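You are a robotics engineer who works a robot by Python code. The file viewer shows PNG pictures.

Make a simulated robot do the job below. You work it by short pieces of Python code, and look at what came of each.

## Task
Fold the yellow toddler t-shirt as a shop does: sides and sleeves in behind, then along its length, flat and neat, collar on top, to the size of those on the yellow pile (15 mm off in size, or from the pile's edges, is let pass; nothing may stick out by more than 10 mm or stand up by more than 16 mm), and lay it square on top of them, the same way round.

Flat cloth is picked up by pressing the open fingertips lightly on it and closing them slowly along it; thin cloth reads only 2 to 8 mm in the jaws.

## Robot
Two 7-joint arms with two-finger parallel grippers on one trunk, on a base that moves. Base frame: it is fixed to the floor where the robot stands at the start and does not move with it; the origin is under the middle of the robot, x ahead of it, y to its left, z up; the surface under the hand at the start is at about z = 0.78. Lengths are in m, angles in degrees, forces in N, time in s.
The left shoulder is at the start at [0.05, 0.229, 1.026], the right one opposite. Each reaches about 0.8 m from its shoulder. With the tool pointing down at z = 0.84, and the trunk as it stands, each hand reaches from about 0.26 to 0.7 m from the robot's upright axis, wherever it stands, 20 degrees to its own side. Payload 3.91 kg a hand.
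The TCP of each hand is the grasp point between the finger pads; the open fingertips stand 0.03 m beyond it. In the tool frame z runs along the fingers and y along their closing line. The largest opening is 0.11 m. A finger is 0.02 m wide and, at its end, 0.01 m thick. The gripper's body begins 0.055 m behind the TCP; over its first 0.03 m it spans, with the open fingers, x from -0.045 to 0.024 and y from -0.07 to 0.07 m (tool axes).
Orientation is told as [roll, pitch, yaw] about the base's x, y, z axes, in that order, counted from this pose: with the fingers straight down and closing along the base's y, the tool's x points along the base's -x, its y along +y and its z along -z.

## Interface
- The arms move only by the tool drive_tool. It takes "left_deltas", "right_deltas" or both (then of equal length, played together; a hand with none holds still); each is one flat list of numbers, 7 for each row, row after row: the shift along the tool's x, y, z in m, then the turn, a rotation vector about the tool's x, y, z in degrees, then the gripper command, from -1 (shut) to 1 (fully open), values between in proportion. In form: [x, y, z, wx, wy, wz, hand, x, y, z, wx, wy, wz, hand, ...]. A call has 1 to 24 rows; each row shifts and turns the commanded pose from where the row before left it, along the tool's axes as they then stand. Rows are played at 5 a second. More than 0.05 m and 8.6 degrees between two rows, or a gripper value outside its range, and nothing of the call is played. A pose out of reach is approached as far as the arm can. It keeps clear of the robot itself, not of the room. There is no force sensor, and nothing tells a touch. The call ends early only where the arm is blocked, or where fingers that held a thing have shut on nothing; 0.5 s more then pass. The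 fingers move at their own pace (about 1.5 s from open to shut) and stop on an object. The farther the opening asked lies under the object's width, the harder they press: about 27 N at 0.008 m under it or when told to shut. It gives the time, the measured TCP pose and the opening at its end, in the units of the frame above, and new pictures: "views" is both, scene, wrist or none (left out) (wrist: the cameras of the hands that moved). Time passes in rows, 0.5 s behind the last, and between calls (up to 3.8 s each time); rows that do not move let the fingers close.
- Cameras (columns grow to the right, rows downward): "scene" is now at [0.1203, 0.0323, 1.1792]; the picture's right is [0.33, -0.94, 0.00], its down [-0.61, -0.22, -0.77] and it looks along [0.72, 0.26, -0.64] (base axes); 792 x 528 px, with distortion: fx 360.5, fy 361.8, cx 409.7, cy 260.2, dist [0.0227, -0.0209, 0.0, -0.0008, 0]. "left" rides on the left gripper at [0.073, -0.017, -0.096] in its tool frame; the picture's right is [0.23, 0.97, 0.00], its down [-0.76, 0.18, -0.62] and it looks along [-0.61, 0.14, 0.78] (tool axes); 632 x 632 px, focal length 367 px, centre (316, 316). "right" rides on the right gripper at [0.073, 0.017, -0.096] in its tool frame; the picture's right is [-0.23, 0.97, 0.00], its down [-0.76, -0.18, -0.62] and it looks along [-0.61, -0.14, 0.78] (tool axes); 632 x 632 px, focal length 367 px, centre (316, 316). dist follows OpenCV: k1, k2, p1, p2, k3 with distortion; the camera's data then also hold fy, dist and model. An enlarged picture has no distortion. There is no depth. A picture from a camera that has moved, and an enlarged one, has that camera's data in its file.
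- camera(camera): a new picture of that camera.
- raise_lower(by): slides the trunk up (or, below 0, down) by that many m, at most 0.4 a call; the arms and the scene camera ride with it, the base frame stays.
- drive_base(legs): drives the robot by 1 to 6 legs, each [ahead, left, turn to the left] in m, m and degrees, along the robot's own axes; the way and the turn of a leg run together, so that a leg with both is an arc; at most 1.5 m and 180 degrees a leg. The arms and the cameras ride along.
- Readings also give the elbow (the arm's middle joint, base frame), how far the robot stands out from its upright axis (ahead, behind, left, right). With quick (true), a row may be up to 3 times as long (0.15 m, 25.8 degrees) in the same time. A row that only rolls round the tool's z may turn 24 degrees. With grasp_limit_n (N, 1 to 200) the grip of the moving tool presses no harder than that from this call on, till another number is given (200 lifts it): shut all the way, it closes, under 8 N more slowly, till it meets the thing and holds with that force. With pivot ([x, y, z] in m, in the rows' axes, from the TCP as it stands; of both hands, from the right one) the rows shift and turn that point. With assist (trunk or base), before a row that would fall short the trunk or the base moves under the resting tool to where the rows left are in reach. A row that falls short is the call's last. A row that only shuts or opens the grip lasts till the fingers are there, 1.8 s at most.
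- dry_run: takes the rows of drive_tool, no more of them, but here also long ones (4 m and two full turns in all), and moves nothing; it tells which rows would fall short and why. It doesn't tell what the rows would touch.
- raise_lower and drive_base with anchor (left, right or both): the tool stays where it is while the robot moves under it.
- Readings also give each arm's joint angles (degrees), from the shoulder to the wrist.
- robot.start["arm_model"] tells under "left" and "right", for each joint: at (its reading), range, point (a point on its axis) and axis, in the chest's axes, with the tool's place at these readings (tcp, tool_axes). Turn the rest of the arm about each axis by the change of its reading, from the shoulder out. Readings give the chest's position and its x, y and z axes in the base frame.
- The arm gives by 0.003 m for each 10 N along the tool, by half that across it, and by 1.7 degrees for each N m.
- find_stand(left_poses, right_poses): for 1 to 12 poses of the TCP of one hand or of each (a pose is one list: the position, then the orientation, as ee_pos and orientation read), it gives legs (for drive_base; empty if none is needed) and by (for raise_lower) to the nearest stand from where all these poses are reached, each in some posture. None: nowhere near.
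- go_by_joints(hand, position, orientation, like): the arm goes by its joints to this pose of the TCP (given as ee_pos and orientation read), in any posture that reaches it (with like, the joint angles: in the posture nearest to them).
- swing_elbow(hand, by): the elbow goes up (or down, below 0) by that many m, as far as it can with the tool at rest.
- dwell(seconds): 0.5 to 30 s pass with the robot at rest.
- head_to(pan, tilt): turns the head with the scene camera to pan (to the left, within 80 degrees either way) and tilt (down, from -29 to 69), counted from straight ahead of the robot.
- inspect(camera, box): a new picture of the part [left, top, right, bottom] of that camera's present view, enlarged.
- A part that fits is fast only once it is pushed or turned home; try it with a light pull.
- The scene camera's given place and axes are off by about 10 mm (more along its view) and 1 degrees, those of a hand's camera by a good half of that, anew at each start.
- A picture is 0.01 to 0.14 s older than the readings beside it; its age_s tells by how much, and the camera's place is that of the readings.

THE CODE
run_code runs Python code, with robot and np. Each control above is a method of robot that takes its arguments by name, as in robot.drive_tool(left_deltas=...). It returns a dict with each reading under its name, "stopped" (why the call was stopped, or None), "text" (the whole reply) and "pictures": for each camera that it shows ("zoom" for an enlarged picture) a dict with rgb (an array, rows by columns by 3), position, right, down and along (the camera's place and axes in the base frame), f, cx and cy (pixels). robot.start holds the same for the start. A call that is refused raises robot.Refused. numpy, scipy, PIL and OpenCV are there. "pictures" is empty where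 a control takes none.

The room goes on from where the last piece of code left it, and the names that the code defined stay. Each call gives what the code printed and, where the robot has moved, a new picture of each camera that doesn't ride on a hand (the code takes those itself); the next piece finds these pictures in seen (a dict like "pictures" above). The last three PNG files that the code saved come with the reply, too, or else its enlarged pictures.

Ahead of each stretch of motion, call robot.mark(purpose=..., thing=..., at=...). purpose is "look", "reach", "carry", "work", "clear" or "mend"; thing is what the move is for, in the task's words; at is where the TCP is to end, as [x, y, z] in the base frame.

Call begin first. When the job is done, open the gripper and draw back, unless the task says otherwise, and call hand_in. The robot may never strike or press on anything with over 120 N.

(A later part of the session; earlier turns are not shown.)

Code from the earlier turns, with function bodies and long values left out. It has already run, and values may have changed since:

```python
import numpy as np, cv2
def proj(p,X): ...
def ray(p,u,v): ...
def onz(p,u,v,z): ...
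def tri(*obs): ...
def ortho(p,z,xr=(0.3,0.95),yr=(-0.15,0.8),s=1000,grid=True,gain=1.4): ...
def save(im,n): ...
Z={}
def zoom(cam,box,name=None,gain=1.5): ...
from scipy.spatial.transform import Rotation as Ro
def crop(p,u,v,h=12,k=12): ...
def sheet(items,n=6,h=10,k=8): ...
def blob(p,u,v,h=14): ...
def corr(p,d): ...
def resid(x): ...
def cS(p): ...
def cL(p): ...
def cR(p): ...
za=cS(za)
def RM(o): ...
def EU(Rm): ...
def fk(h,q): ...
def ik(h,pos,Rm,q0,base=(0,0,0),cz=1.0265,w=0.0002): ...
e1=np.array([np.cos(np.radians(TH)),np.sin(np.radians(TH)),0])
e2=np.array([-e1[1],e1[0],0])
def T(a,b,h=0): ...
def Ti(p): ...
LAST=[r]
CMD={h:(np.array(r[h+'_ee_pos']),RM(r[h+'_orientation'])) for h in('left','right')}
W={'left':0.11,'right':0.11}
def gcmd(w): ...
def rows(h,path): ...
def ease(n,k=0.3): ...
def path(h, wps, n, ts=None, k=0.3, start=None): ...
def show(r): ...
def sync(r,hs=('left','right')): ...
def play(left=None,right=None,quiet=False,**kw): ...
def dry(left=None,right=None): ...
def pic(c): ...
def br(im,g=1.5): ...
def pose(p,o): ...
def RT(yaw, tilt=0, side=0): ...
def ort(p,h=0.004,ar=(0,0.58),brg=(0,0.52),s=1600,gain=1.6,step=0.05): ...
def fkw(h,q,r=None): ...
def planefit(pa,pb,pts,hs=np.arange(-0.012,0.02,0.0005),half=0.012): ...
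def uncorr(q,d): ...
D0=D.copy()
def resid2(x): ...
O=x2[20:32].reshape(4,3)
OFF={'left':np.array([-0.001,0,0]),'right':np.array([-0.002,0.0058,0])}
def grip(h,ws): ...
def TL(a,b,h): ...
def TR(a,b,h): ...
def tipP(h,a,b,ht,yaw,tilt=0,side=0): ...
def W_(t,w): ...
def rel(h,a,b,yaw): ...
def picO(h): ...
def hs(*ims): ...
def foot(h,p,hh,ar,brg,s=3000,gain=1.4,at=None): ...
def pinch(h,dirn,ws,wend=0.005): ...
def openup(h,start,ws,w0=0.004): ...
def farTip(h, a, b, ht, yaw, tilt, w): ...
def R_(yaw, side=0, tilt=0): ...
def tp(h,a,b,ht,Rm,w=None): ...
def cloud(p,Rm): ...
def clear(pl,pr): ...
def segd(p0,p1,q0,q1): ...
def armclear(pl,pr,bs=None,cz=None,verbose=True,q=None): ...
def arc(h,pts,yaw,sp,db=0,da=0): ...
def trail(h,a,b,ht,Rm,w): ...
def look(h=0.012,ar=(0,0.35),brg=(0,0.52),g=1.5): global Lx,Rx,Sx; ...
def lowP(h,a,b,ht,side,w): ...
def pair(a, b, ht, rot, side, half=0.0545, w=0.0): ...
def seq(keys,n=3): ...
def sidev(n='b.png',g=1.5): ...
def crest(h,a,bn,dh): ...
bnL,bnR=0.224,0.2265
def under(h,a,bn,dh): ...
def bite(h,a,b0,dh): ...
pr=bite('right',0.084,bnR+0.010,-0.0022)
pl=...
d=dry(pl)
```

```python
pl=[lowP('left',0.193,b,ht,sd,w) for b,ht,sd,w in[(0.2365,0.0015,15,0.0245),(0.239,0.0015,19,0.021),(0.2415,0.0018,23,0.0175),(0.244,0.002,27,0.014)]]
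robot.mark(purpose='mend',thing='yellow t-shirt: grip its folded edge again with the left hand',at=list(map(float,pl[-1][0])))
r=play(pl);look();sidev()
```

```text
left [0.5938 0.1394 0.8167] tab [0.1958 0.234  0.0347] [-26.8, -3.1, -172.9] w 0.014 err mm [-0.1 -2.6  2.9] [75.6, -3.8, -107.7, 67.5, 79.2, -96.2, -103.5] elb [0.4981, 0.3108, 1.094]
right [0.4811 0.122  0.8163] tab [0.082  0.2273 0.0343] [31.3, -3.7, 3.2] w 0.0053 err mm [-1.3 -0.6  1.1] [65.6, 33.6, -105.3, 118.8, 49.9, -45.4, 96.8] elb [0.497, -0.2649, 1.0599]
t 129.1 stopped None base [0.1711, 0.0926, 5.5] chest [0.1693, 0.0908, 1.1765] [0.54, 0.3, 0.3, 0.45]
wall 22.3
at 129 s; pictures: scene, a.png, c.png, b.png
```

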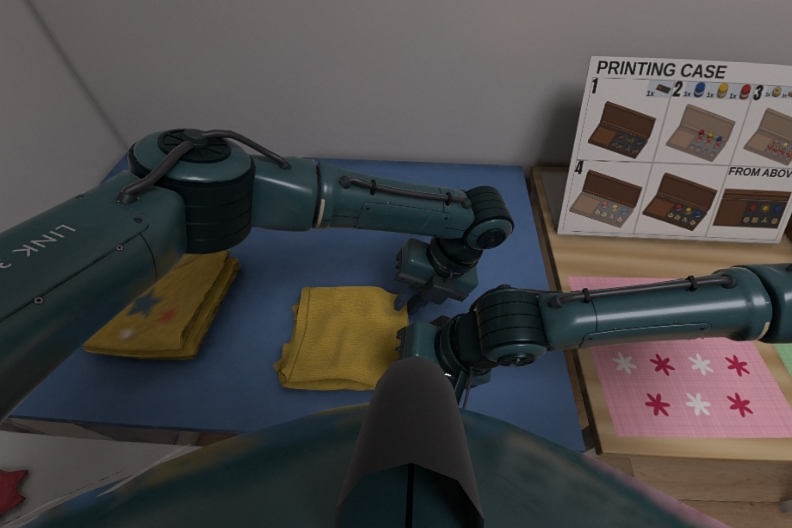

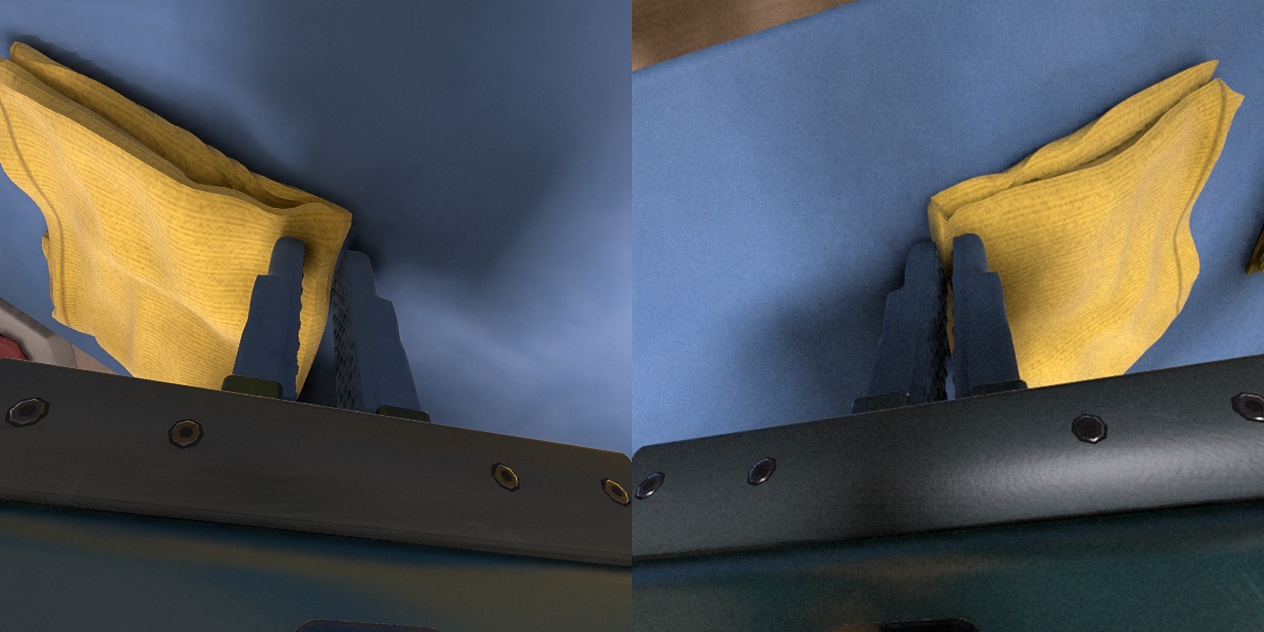

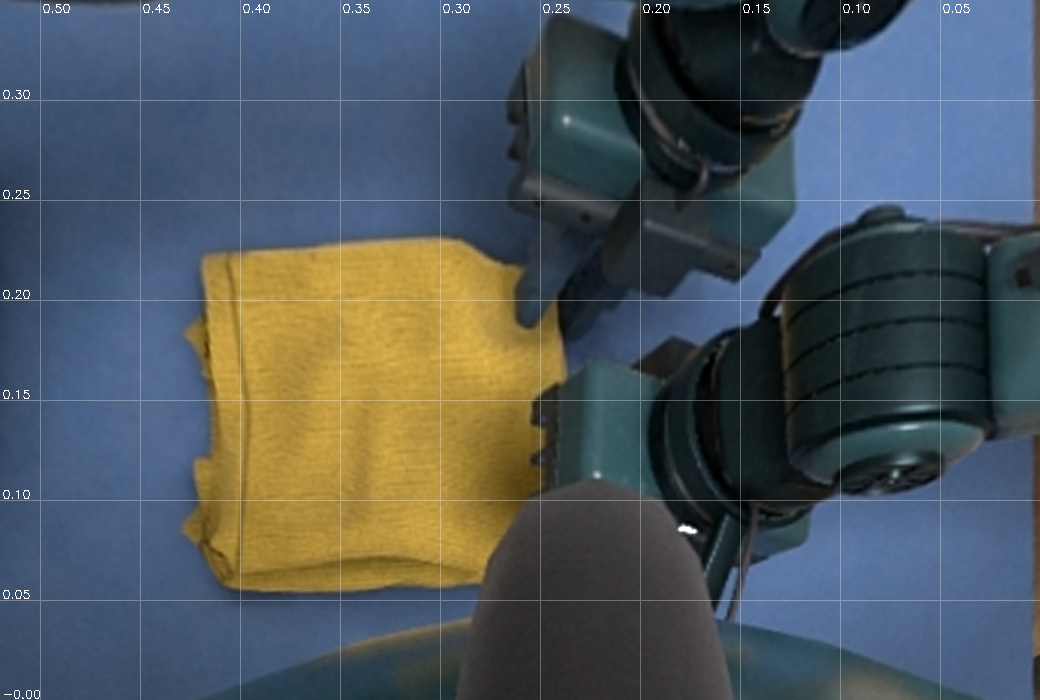

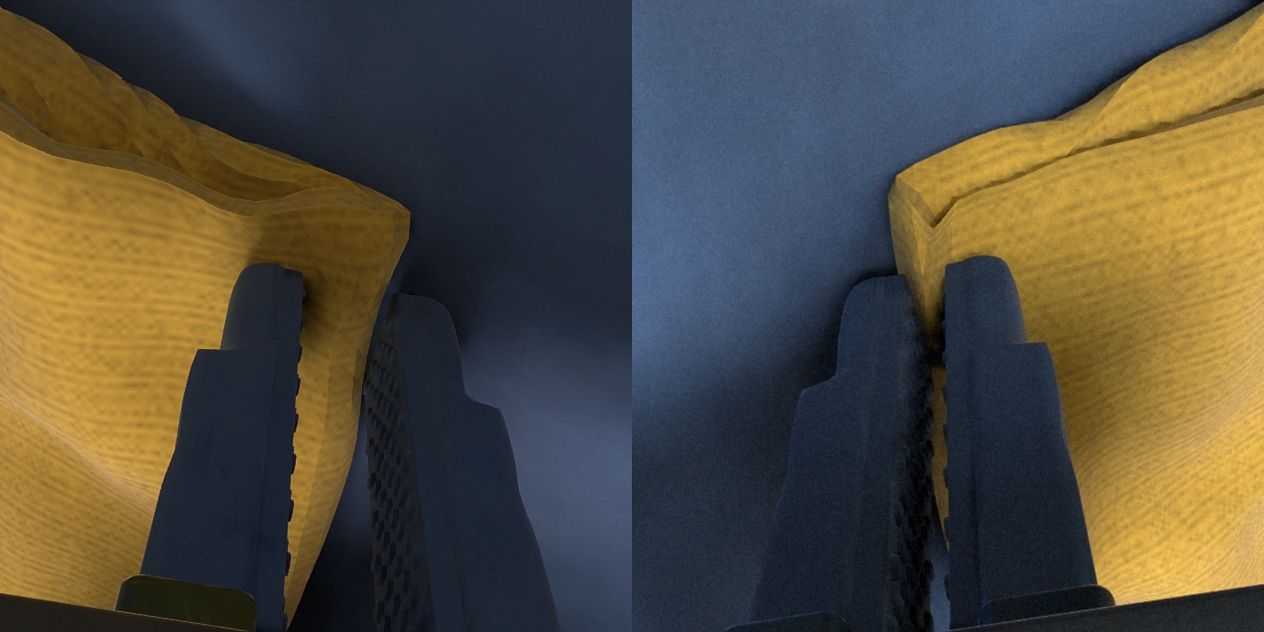

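```python
p1=lowP('left',0.193,0.2455,0.004,30,0.009);p2=lowP('left',0.193,0.246,0.0052,31,0.005)
pl=[(p1[0],p1[1],0.0),(p2[0],p2[1],0.0)]
r=play(pl);look();sidev()
```

```text
left [0.5942 0.1387 0.8164] tab [0.1961 0.2333 0.0344] [-31.5, -2.9, -172.7] w 0.0046 err mm [-0.   0.6  2.3] [75.1, -7.2, -109.2, 63.1, 79.1, -99.5, -104.2] elb [0.4962, 0.2928, 1.091]
right [0.4813 0.1221 0.8164] tab [0.0822 0.2274 0.0344] [31.3, -3.7, 3.2] w 0.0053 err mm [-1.1 -0.5  1.2] [65.6, 33.7, -105.3, 118.9, 50.0, -45.4, 96.8] elb [0.497, -0.2649, 1.0599]
t 130.0 stopped None base [0.1711, 0.0927, 5.5] chest [0.1695, 0.0911, 1.1764] [0.54, 0.3, 0.3, 0.45]
wall 16.2
at 130 s; pictures: scene, a.png, c.png, b.png
```

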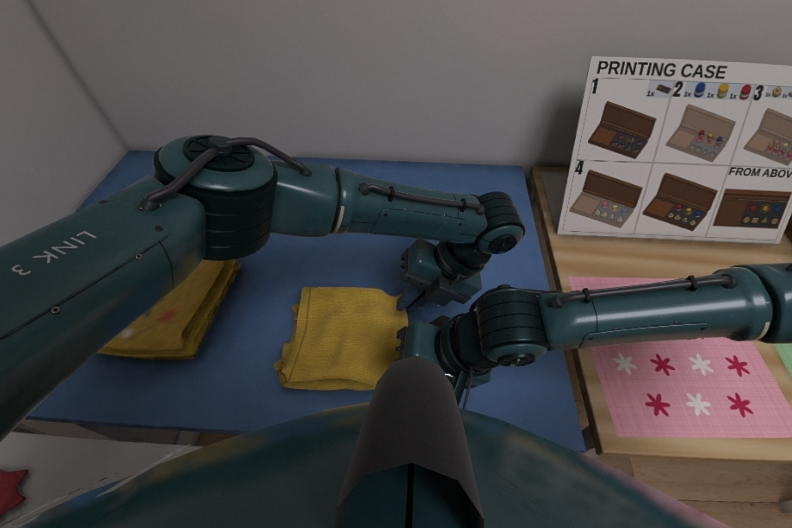

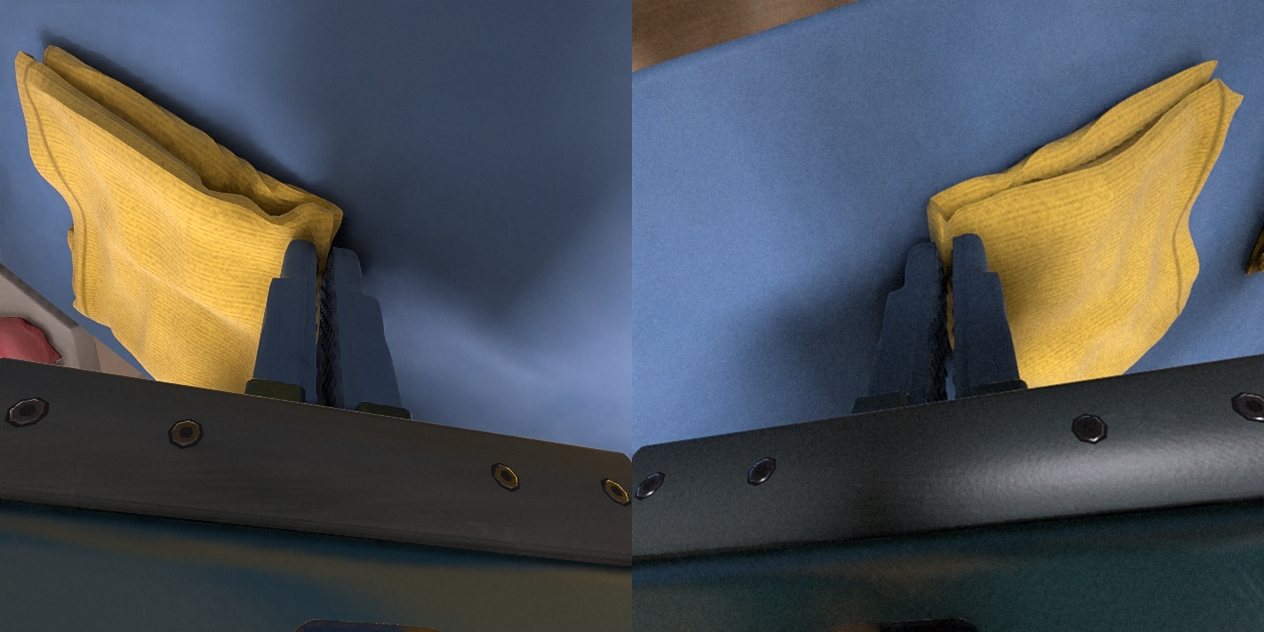

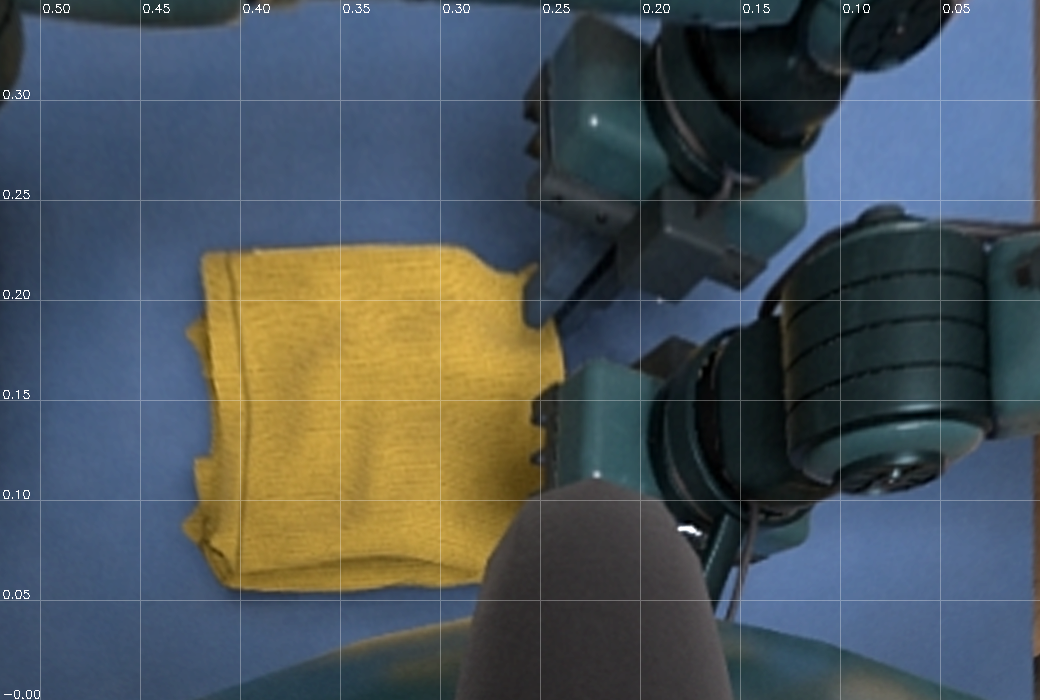

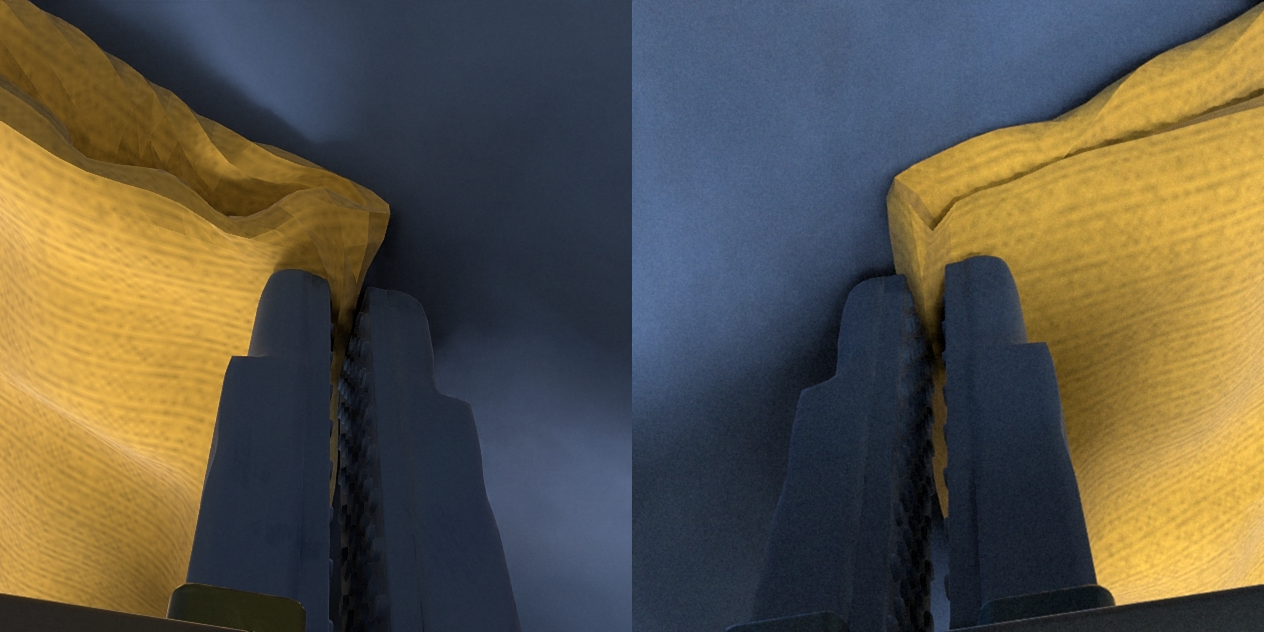

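```python
def ppath(keys,n,ts=None,k=0.25,w=0.0,half=0.0548):
    P_=[pair(*kk,half=half,w=w) for kk in keys]
    if ts is None:
        K=np.array([Ti((CMD['left'][0]+CMD['right'][0])/2+0.015*(CMD['left'][1][:,2]+CMD['right'][1][:,2]))]+[kk[:3] for kk in keys]);dd=np.linalg.norm(np.diff(K,axis=0),axis=1);ts=np.cumsum(dd)/dd.sum()
    return path('left',[p[0] for p in P_],n,ts=ts,k=k),path('right',[p[1] for p in P_],n,ts=ts,k=k)
pl,pr=ppath([(0.1385,0.253,0.03,0,31),(0.141,0.272,0.09,0,27),(0.15,0.285,0.16,3,16),(0.175,0.275,0.22,10,3)],17)
d=dry(pl,pr);print(clear(pl,pr).min())
if 'every row' in d['text']:
    robot.mark(purpose='carry',thing='folded yellow t-shirt to the yellow pile',at=list(map(float,pl[-1][0])))
    r=play(pl,pr);look();sidev()
```

```text
every row is in reach
0.031
left [0.6245 0.1906 1.0317] tab [0.2312 0.2821 0.2497] [-3.1, -3.9, -164.4] w 0.0024 err mm [-1.  -1.2 -0.2] [95.3, 20.8, -89.1, 88.6, 98.1, -96.7, -101.4] elb [0.4851, 0.4409, 1.204]
right [0.516  0.1551 1.0327] tab [0.1198 0.257  0.2507] [3.1, -4.2, 15.0] w 0.0049 err mm [-0.8 -0.7  0.8] [98.3, 13.2, -89.4, 109.8, 94.5, -86.3, 86.8] elb [0.547, -0.156, 1.221]
t 133.8 stopped None base [0.1711, 0.0926, 5.5] chest [0.1702, 0.091, 1.1761] [0.57, 0.3, 0.38, 0.33]
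wall 66.4
at 135 s; pictures: scene, a.png, c.png, b.png
```

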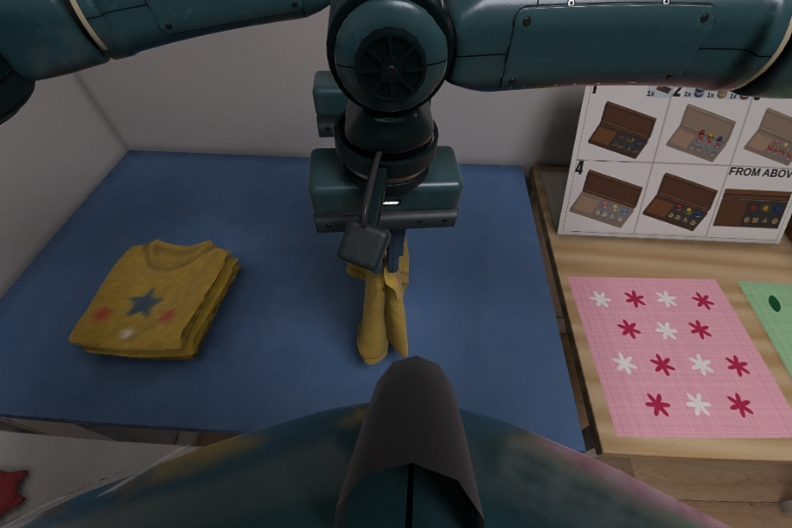

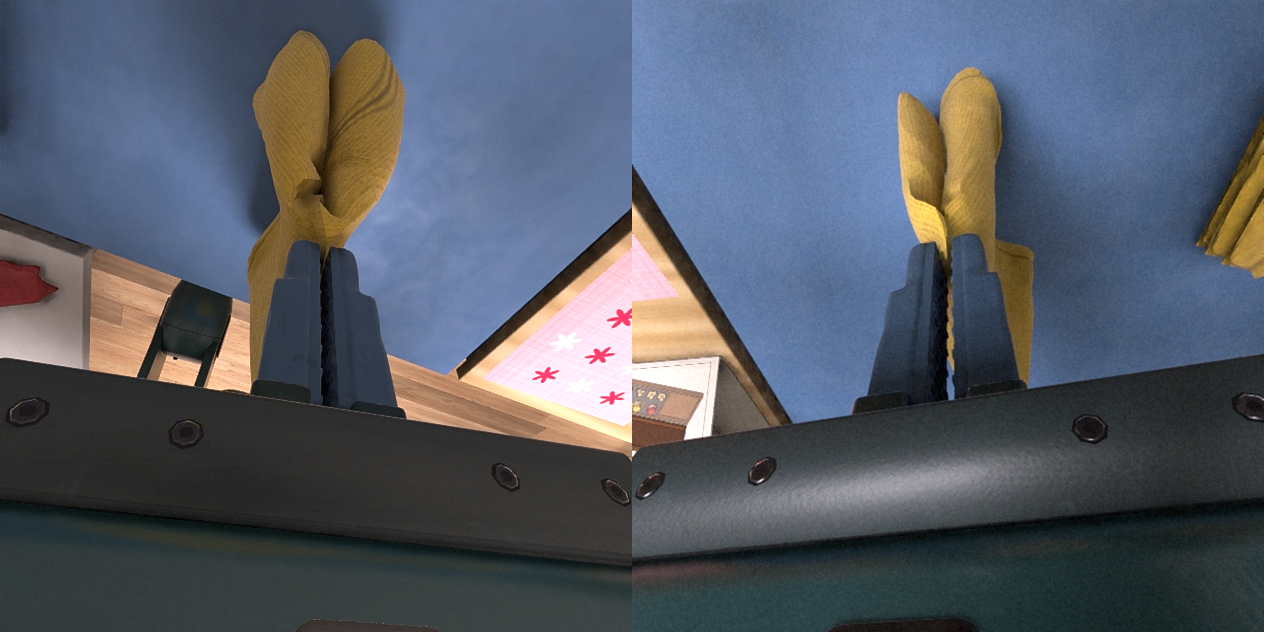

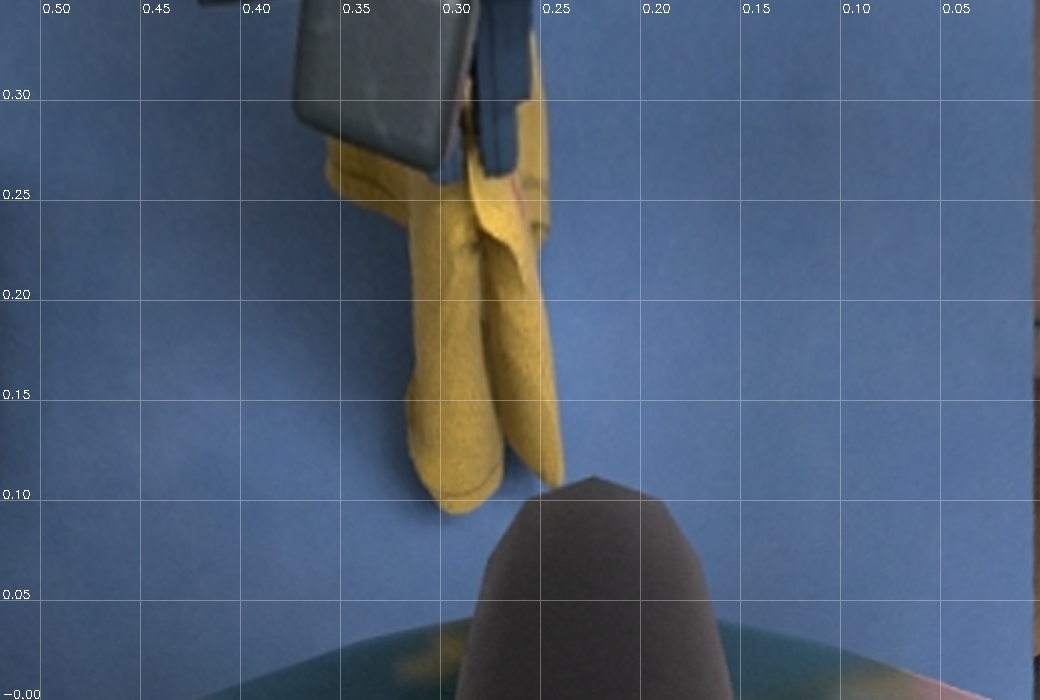

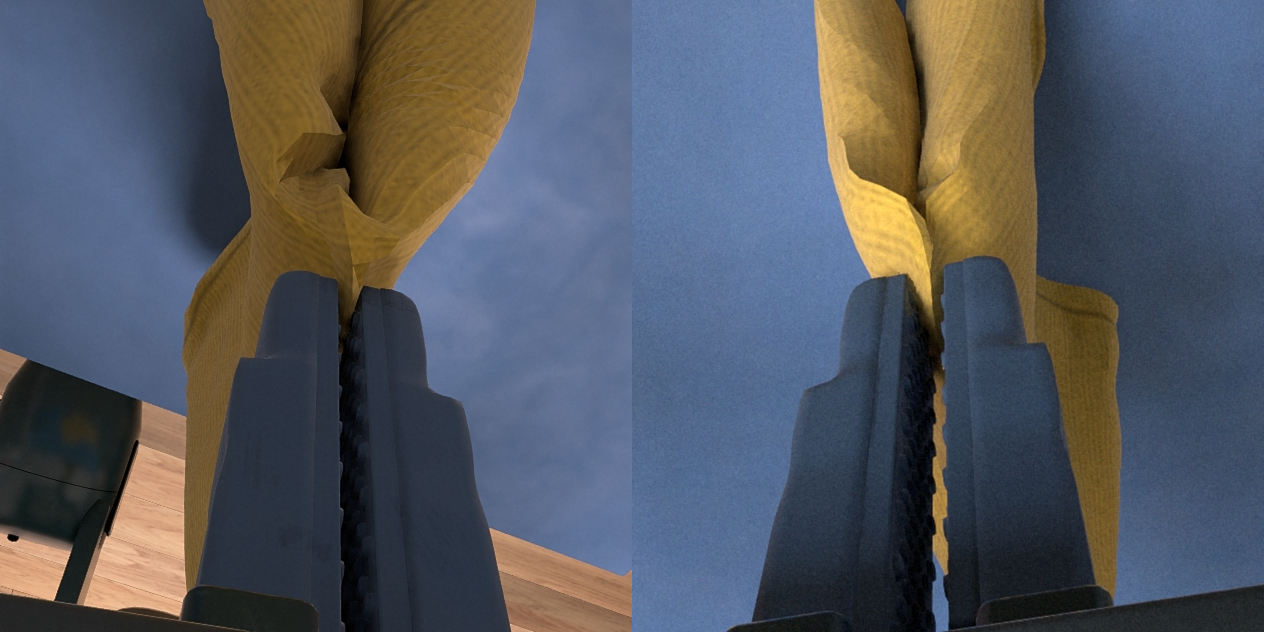

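```python
zp=cS(zoom('scene',[55,225,255,370],'a.png',1.9))
za=cS(uncorr(za,D0[0]));zl=cL(Z['pileL']);zl['position']=zl['position']+O[0]
print(zp['rgb'].shape)
save(hs(ort(zp,0.052,ar=(0.06,0.32),brg=(0.50,0.75),s=2000,step=0.02),ort(zl,0.052,ar=(0.06,0.32),brg=(0.50,0.75),s=2000,step=0.02,gain=1.3)),'b.png')
```

```text
(524, 792, 3)
at 139 s; pictures: a.png, b.png
```

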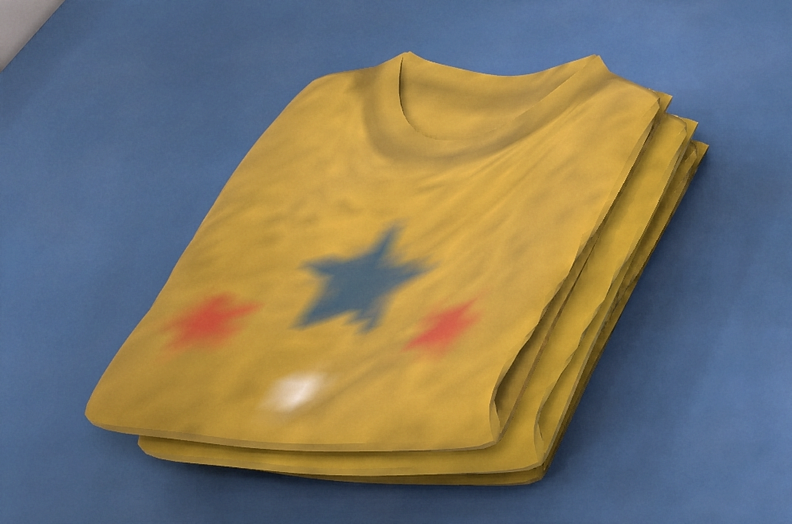

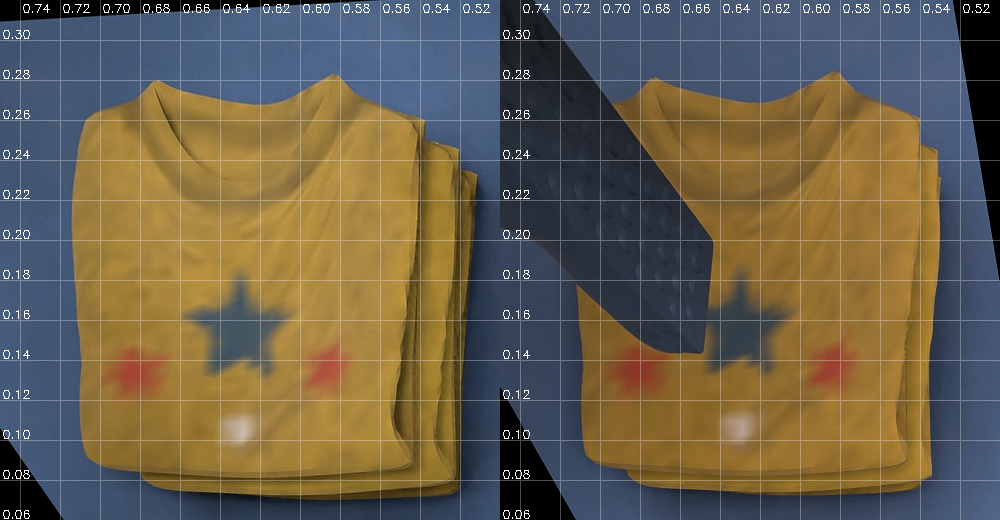

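```python
for n,a,b,c in [('near left',(89,301),(573,178),(85,414)),('near right',(437,368),(171,114),(497,442)),('far right top',(648,154),(57,458),(659,101)),('collar r',(604,125),(133,503),(599,55)),('collar l',(442,108),(317,517),(408,52)),('2nd near right',(468,410),(140,90),(541,463)),('2nd near left',(123,350),(533,140),(138,441)),('3rd near right',(465,446),(160,77),(543,479)),('hem r1',(661,164),None,(671,94)),('hem r2',(679,202),None,(698,121)),('hem r3',(683,234),None,(709,145)),('far left',(355,114),None,(318,80))]:
    obs=[(za,*a),(zp,*c)]+([(zl,*b)] if b else [])
    X,e=tri(*obs);print(n,Ti(X),e)
for n,a,b,c in [('white',(268,307),(370,183),(295,392)),('redr',(410,277),(228,237),(445,325)),('redl',(213,248),(461,262),(210,320)),('blue',(348,244),(322,291),(360,281))]:
    X,e=tri((za,*a),(zp,*c),(zl,*b));print(n,Ti(X),e)
```

```text
near left [0.0923 0.7069 0.0516] [0.0001 0.0006 0.0005]
near right [0.0931 0.549  0.0448] [0.0026 0.0012 0.002 ]
far right top [0.2532 0.5393 0.058 ] [0.0006 0.001  0.0014]
collar r [0.2842 0.5827 0.051 ] [0.0003 0.0007 0.0004]
collar l [0.2829 0.675  0.0491] [0.0007 0.0006 0.0005]
2nd near right [0.0927 0.5403 0.026 ] [0.0018 0.0007 0.0014]
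2nd near left [0.0894 0.6989 0.0306] [0.0003 0.0013 0.001 ]
3rd near right [0.0959 0.5524 0.0015] [0.0021 0.0007 0.0019]
hem r1 [0.2675 0.5441 0.044 ] [0. 0.]
hem r2 [0.2682 0.5395 0.0231] [0.0001 0.0001]
hem r3 [0.2676 0.5407 0.0048] [0.0003 0.0003]
far left [0.2582 0.7034 0.0544] [0.0008 0.0008]
white [0.1048 0.63   0.0535] [0.0003 0.0006 0.0004]
redr [0.1335 0.5824 0.0576] [0.0003 0.0006 0.0006]
redl [0.1308 0.6764 0.0584] [0.0003 0.0005 0.0005]
blue [0.154  0.6294 0.0539] [0.0001 0.0002 0.0002]
at 139 s; pictures: none, as the robot has not moved
```

```python
kA=(0.26,0.25,0.275,43,-30)
pl,pr=ppath([kA],12)
d=dry(pl,pr);_,q1=armclear(pl[3::4],pr[3::4])
hd=47;b2=(0.152,0.077,5.5+hd)
v=Ro.from_euler('z',hd,degrees=True).as_matrix()@(T(kA[0],kA[1],0)-[0.171,0.0926,0.782])+[b2[0],b2[1],0.782];k0=(*Ti(v)[:2],kA[2],kA[3]+hd,kA[4]);print(k0)
p1,p2=seq([k0,(0.315,0.623,0.26,90,-60),(0.29,0.623,0.215,90,-60),(0.103,0.623,0.075,90,-60),(0.05,0.623,0.10,90,-55)],2)
armclear(p1,p2,bs=b2,q=q1);
```

```text
every row is in reach
[0.249 0.288 0.264] [ 95.  26. -86.  91.  97. -90. -96.] [102.  11. -91. 105.  94. -92.  75.] [0.136 0.138 0.    0.   ]
[0.276 0.295 0.287] [ 93.  33. -82.  95.  94. -79. -85.] [108.   8. -95. 100.  90. -99.  56.] [0.139 0.139 0.    0.   ]
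[0.292 0.3   0.301] [ 92.  37. -79.  98.  90. -71. -77.] [ 111.    7.  -98.   99.   86. -100.   44.] [0.144 0.143 0.    0.   ]
(np.float64(0.06727505307111976), np.float64(0.5870341604237351), 0.275, 90, -30)
[0.053 0.644 0.301] [ 92.  37. -80.  98.  90. -71. -76.] [ 111.    7.  -98.  100.   86. -101.   45.] [0.145 0.145 0.    0.   ]
[0.171 0.662 0.289] [ 86.  23. -79.  78.  84. -53. -84.] [ 112.   11. -111.   94.   72.  -96.   35.] [0.145 0.145 0.    0.   ]
[0.29  0.679 0.275] [  81.    1.  -71.   41.   90.  -38. -112.] [ 109.   12. -123.   82.   56.  -88.   29.] [0.142 0.145 0.    0.   ]
[0.278 0.679 0.252] [  78.    5.  -72.   47.   88.  -35. -109.] [ 107.   11. -123.   83.   55.  -88.   32.] [0.143 0.145 0.    0.   ]
[0.265 0.679 0.23 ] [  75.    8.  -74.   51.   87.  -33. -107.] [ 105.    9. -124.   83.   54.  -89.   35.] [0.144 0.145 0.    0.   ]
[0.172 0.679 0.16 ] [ 65.  26. -76.  76.  75. -27. -96.] [  96.   -1. -124.   85.   54.  -97.   47.] [0.145 0.145 0.    0.   ]
[0.078 0.679 0.09 ] [ 54.  40. -77.  89.  72. -19. -97.] [  85.  -14. -126.   78.   53. -102.   56.] [0.145 0.145 0.    0.   ]
[0.052 0.679 0.104] [ 55.  45. -77.  95.  69. -23. -93.] [  86.  -15. -123.   80.   56. -104.   56.] [0.145 0.145 0.    0.   ]
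[0.026 0.679 0.117] [ 56.  50. -76. 101.  69. -27. -91.] [  87.  -16. -119.   81.   58. -106.   57.] [0.145 0.145 0.    0.   ]
at 143 s; pictures: scene
```

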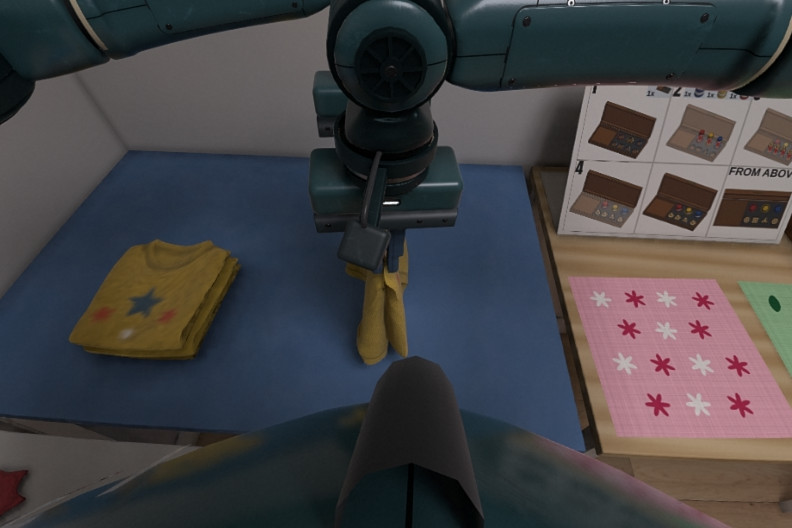

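```python
robot.mark(purpose='carry',thing='folded yellow t-shirt to the yellow pile',at=list(map(float,T(0.29,0.679,0.275))))
r=play(pl,pr)
if not r['stopped'] and min(r['left_width'],r['right_width'])>0.0015:
    r=robot.drive_base(legs=[[-0.025,-0.004,47]]);show(r);sync(r)
    Lx,Rx=picO('left'),picO('right');Sx=pic('scene')
    save(br(np.hstack([Lx['rgb'],Rx['rgb']]),1.5),'a.png');save(ort(Sx,0.052,ar=(0,0.4),brg=(0.4,0.8),s=2000),'c.png')
```

```text
left [0.6825 0.213  1.0834] tab [0.291  0.2989 0.3014] [30.3, -3.3, -133.6] w 0.0024 err mm [-1.3 -0.8  0.5] [92.6, 37.5, -80.4, 98.5, 90.0, -70.6, -76.2] elb [0.4403, 0.52, 1.19]
right [0.6074 0.1226 1.0835] tab [0.2078 0.216  0.3015] [-30.1, -3.8, 50.2] w 0.0046 err mm [-1.9 -0.3  0.6] [110.7, 6.9, -97.7, 99.0, 85.8, -100.9, 44.7] elb [0.5321, -0.123, 1.2821]
t 145.9 stopped None base [0.1711, 0.0926, 5.5] chest [0.1702, 0.091, 1.1749] [0.56, 0.3, 0.47, 0.3]
wall 56.7
left [0.4084 0.5345 1.0833] tab [0.0484 0.6448 0.3013] [30.3, -3.2, -86.4] w 0.0024 err mm [-275.4  320.7    0.4] [92.6, 37.5, -80.4, 98.5, 90.0, -70.6, -76.2] elb [0.0181, 0.5641, 1.1898]
right [0.4246 0.4184 1.0842] tab [0.0536 0.5277 0.3022] [-30.1, -3.8, 97.4] w 0.0046 err mm [-184.7  295.5    1.3] [110.8, 7.0, -97.7, 98.9, 85.8, -100.9, 44.6] elb [0.5541, 0.195, 1.282]
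t 148.8 stopped None base [0.1517, 0.0754, 52.7] chest [0.1504, 0.0755, 1.1746] [0.56, 0.3, 0.47, 0.3]
at 149 s; pictures: scene, a.png, c.png
```

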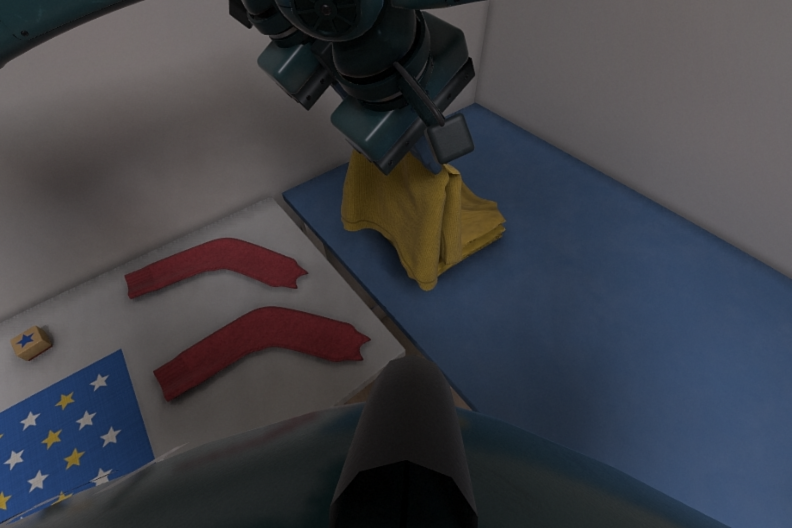

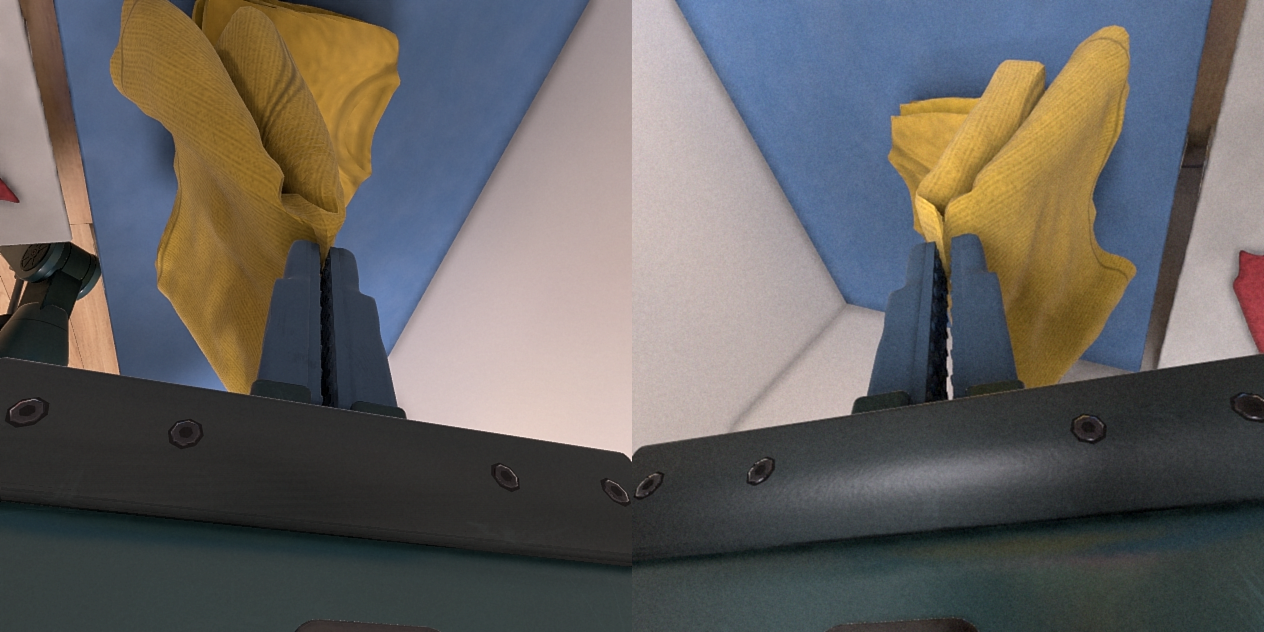

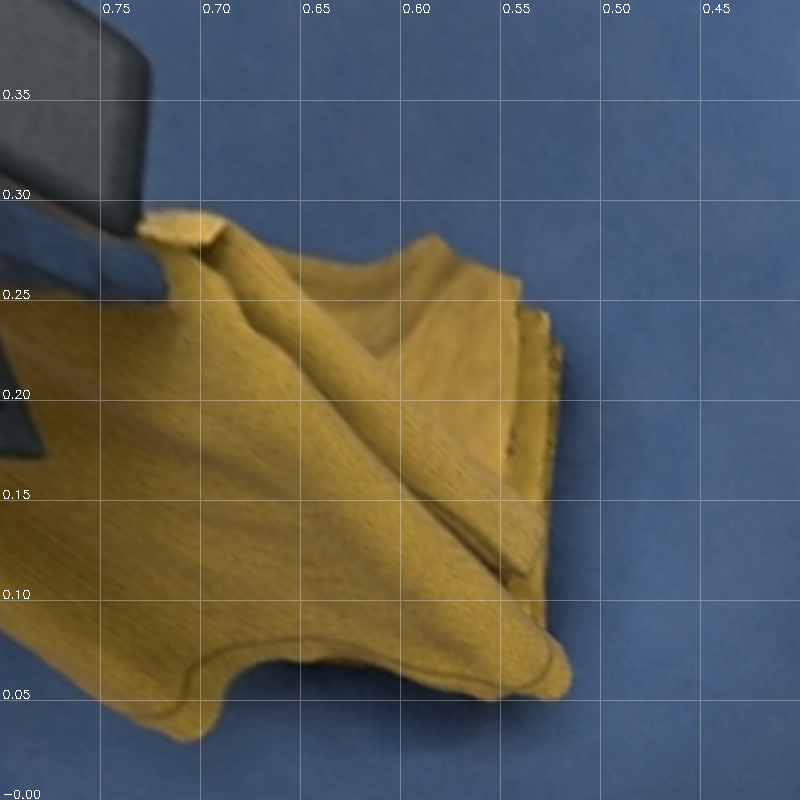

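```python
zs=cS(zoom('scene',[310,130,550,300],'a.png',2.4));zl_=zoom('left',[90,0,420,330],'b.png',1.7);zr=zoom('right',[220,0,550,330],'c.png',1.4)
```

```text
at 150 s; pictures: a.png, b.png, c.png
```

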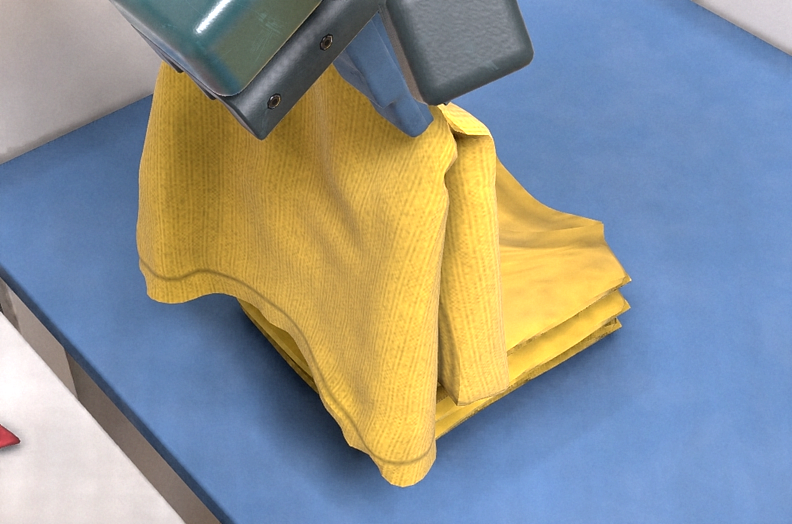

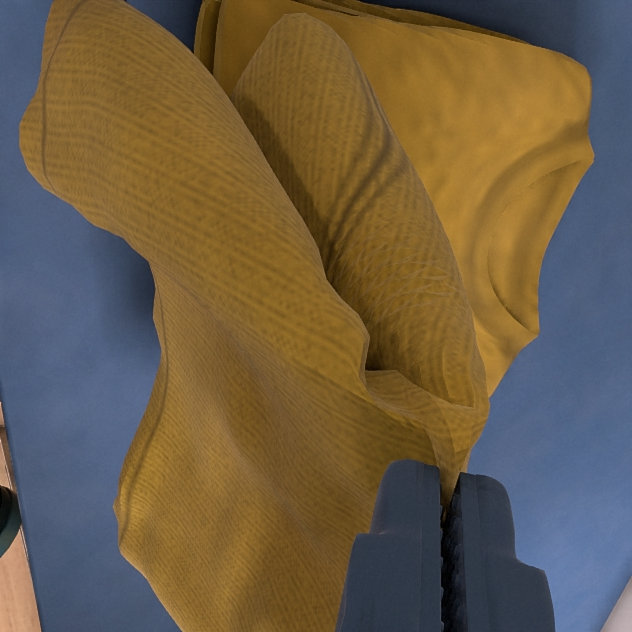

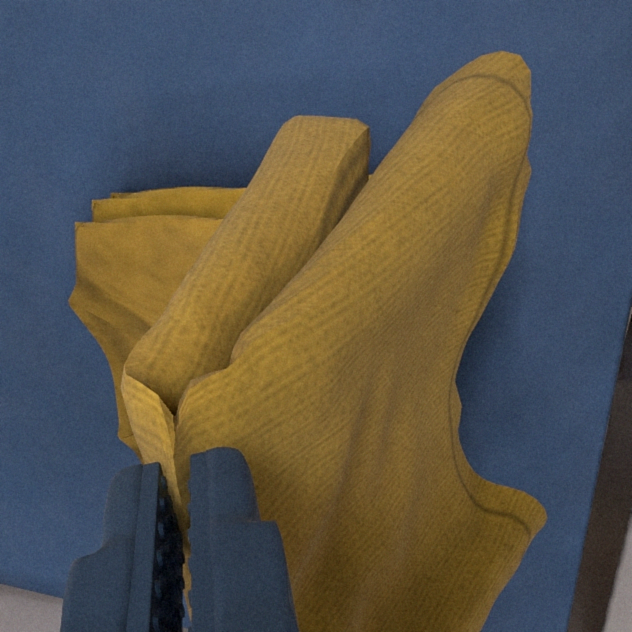

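```python
zlc=cL(zl_);zlc['position']=zlc['position']+OFF['left'];zrc=cR(zr);zrc['position']=zrc['position']+OFF['right']
for n,obs in [('hem right tip',[(zs,400,487),(zrc,515,54)]),('hem left bulge',[(zs,150,298),(zrc,546,517),(zlc,21,128)]),('shoulder right outer',[(zs,508,385),(zrc,297,117)]),('shoulder right inner',[(zs,459,404),(zrc,364,122)]),('hem mid',[(zs,300,335),(zrc,456,380)]),('pile collar r',[(zs,601,222),(zrc,69,302),(zlc,538,335)]),('pile far right',[(zs,630,279),(zrc,77,222)])]:
    X,e=tri(*obs);print(n,Ti(X),e)
print(Ti(onz(zlc,594,158,0.782+0.0491)),Ti(onz(zlc,538,335,0.782+0.051)),Ti(onz(zrc,69,302,0.782+0.051)),Ti(onz(zs,601,222,0.782+0.051)))
def plane_a(p,u,v,a):
    d=ray(p,u,v);o=Ti(p['position']);dd=np.array([d@e1,d@e2,d[2]]);return o+dd*(a-o[0])/dd[0]
def plane_h(p,u,v,h): return Ti(onz(p,u,v,0.782+h))
for h in(0.08,0.09,0.10): print(h,'L hem',plane_h(zlc,60,0,h),'L shoulder',plane_h(zlc,292,14,h),'R hem',plane_h(zrc,505,52,h))
```

```text
hem right tip [0.0461 0.5046 0.0781] [0.0007 0.0007]
hem left bulge [0.0135 0.6612 0.105 ] [0.0027 0.0038 0.0024]
shoulder right outer [0.1146 0.507  0.0978] [0.0025 0.0025]
shoulder right inner [0.0887 0.5121 0.0994] [0.0009 0.0009]
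hem mid [0.0581 0.6012 0.0976] [0.0056 0.0056]
pile collar r [0.2752 0.5812 0.0597] [0.0031 0.0046 0.0032]
pile far right [0.2898 0.5563 0.0192] [0.0002 0.0002]
[0.2777 0.6705 0.0491] [0.2789 0.5776 0.051 ] [0.2873 0.5893 0.051 ] [0.2838 0.5832 0.051 ]
0.08 L hem [0.028  0.6897 0.08  ] L shoulder [0.0991 0.6999 0.08  ] R hem [0.0483 0.5038 0.08  ]
0.09 L hem [0.0266 0.6908 0.09  ] L shoulder [0.0952 0.7007 0.09  ] R hem [0.0464 0.5022 0.09  ]
0.1 L hem [0.0252 0.692  0.1   ] L shoulder [0.0913 0.7015 0.1   ] R hem [0.0444 0.5006 0.1   ]
at 150 s; pictures: none, as the robot has not moved
```

```python
OFF0=dict(OFF)
# hand offsets at this stand, from the pile's collar tips seen by the hand cameras
OFF={'left':OFF0['left']+0.004*e1+0.004*e2,'right':OFF0['right']-0.003*e1-0.005*e2}
r=LAST[0];tl_=np.array(r['left_ee_pos'])+OFF['left']+RM(r['left_orientation'])[:,2]*0.03;tr_=np.array(r['right_ee_pos'])+OFF['right']+RM(r['right_orientation'])[:,2]*0.03
print(Ti(tl_),Ti(tr_));HALF=0.056
pl,pr=ppath([(0.22,0.612,0.278,90,-48),(0.325,0.621,0.268,90,-60)],15,half=HALF)
p2,q2=ppath([(0.30,0.621,0.225,90,-60)],4,half=HALF)
d=dry(pl,pr);print(clear(pl,pr).min())
if 'every row' in d['text']:
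    robot.mark(purpose='carry',thing='folded yellow t-shirt over the yellow pile',at=list(map(float,pl[-1][0])))
    r=play(pl,pr)
    Lx,Rx=picO('left'),picO('right');Sx=pic('scene')
    save(br(np.hstack([Lx['rgb'],Rx['rgb']]),1.5),'a.png');zs=cS(zoom('scene',[370,90,610,300],'b.png',2.4))
```

```text
[0.0665 0.647  0.2754] [0.0641 0.5309 0.2763]
every row is in reach
0.034
left [0.6519 0.5876 1.0648] tab [0.2958 0.6748 0.2828] [60.2, -2.1, -88.1] w 0.0024 err mm [-0.2 -0.3 -0.2] [81.4, -1.0, -68.6, 37.9, 89.7, -38.8, -113.0] elb [0.2048, 0.4828, 1.1347]
right [0.67   0.4758 1.0641] tab [0.3033 0.5617 0.2821] [-60.2, -2.1, 99.1] w 0.0042 err mm [-0.2 -0.2 -0.9] [108.2, 13.7, -120.6, 80.1, 54.5, -87.2, 25.4] elb [0.5861, 0.1738, 1.2602]
t 153.5 stopped None base [0.1517, 0.0754, 52.7] chest [0.1506, 0.0755, 1.174] [0.74, 0.3, 0.3, 0.35]
wall 39.5
at 154 s; pictures: scene, a.png, b.png
```

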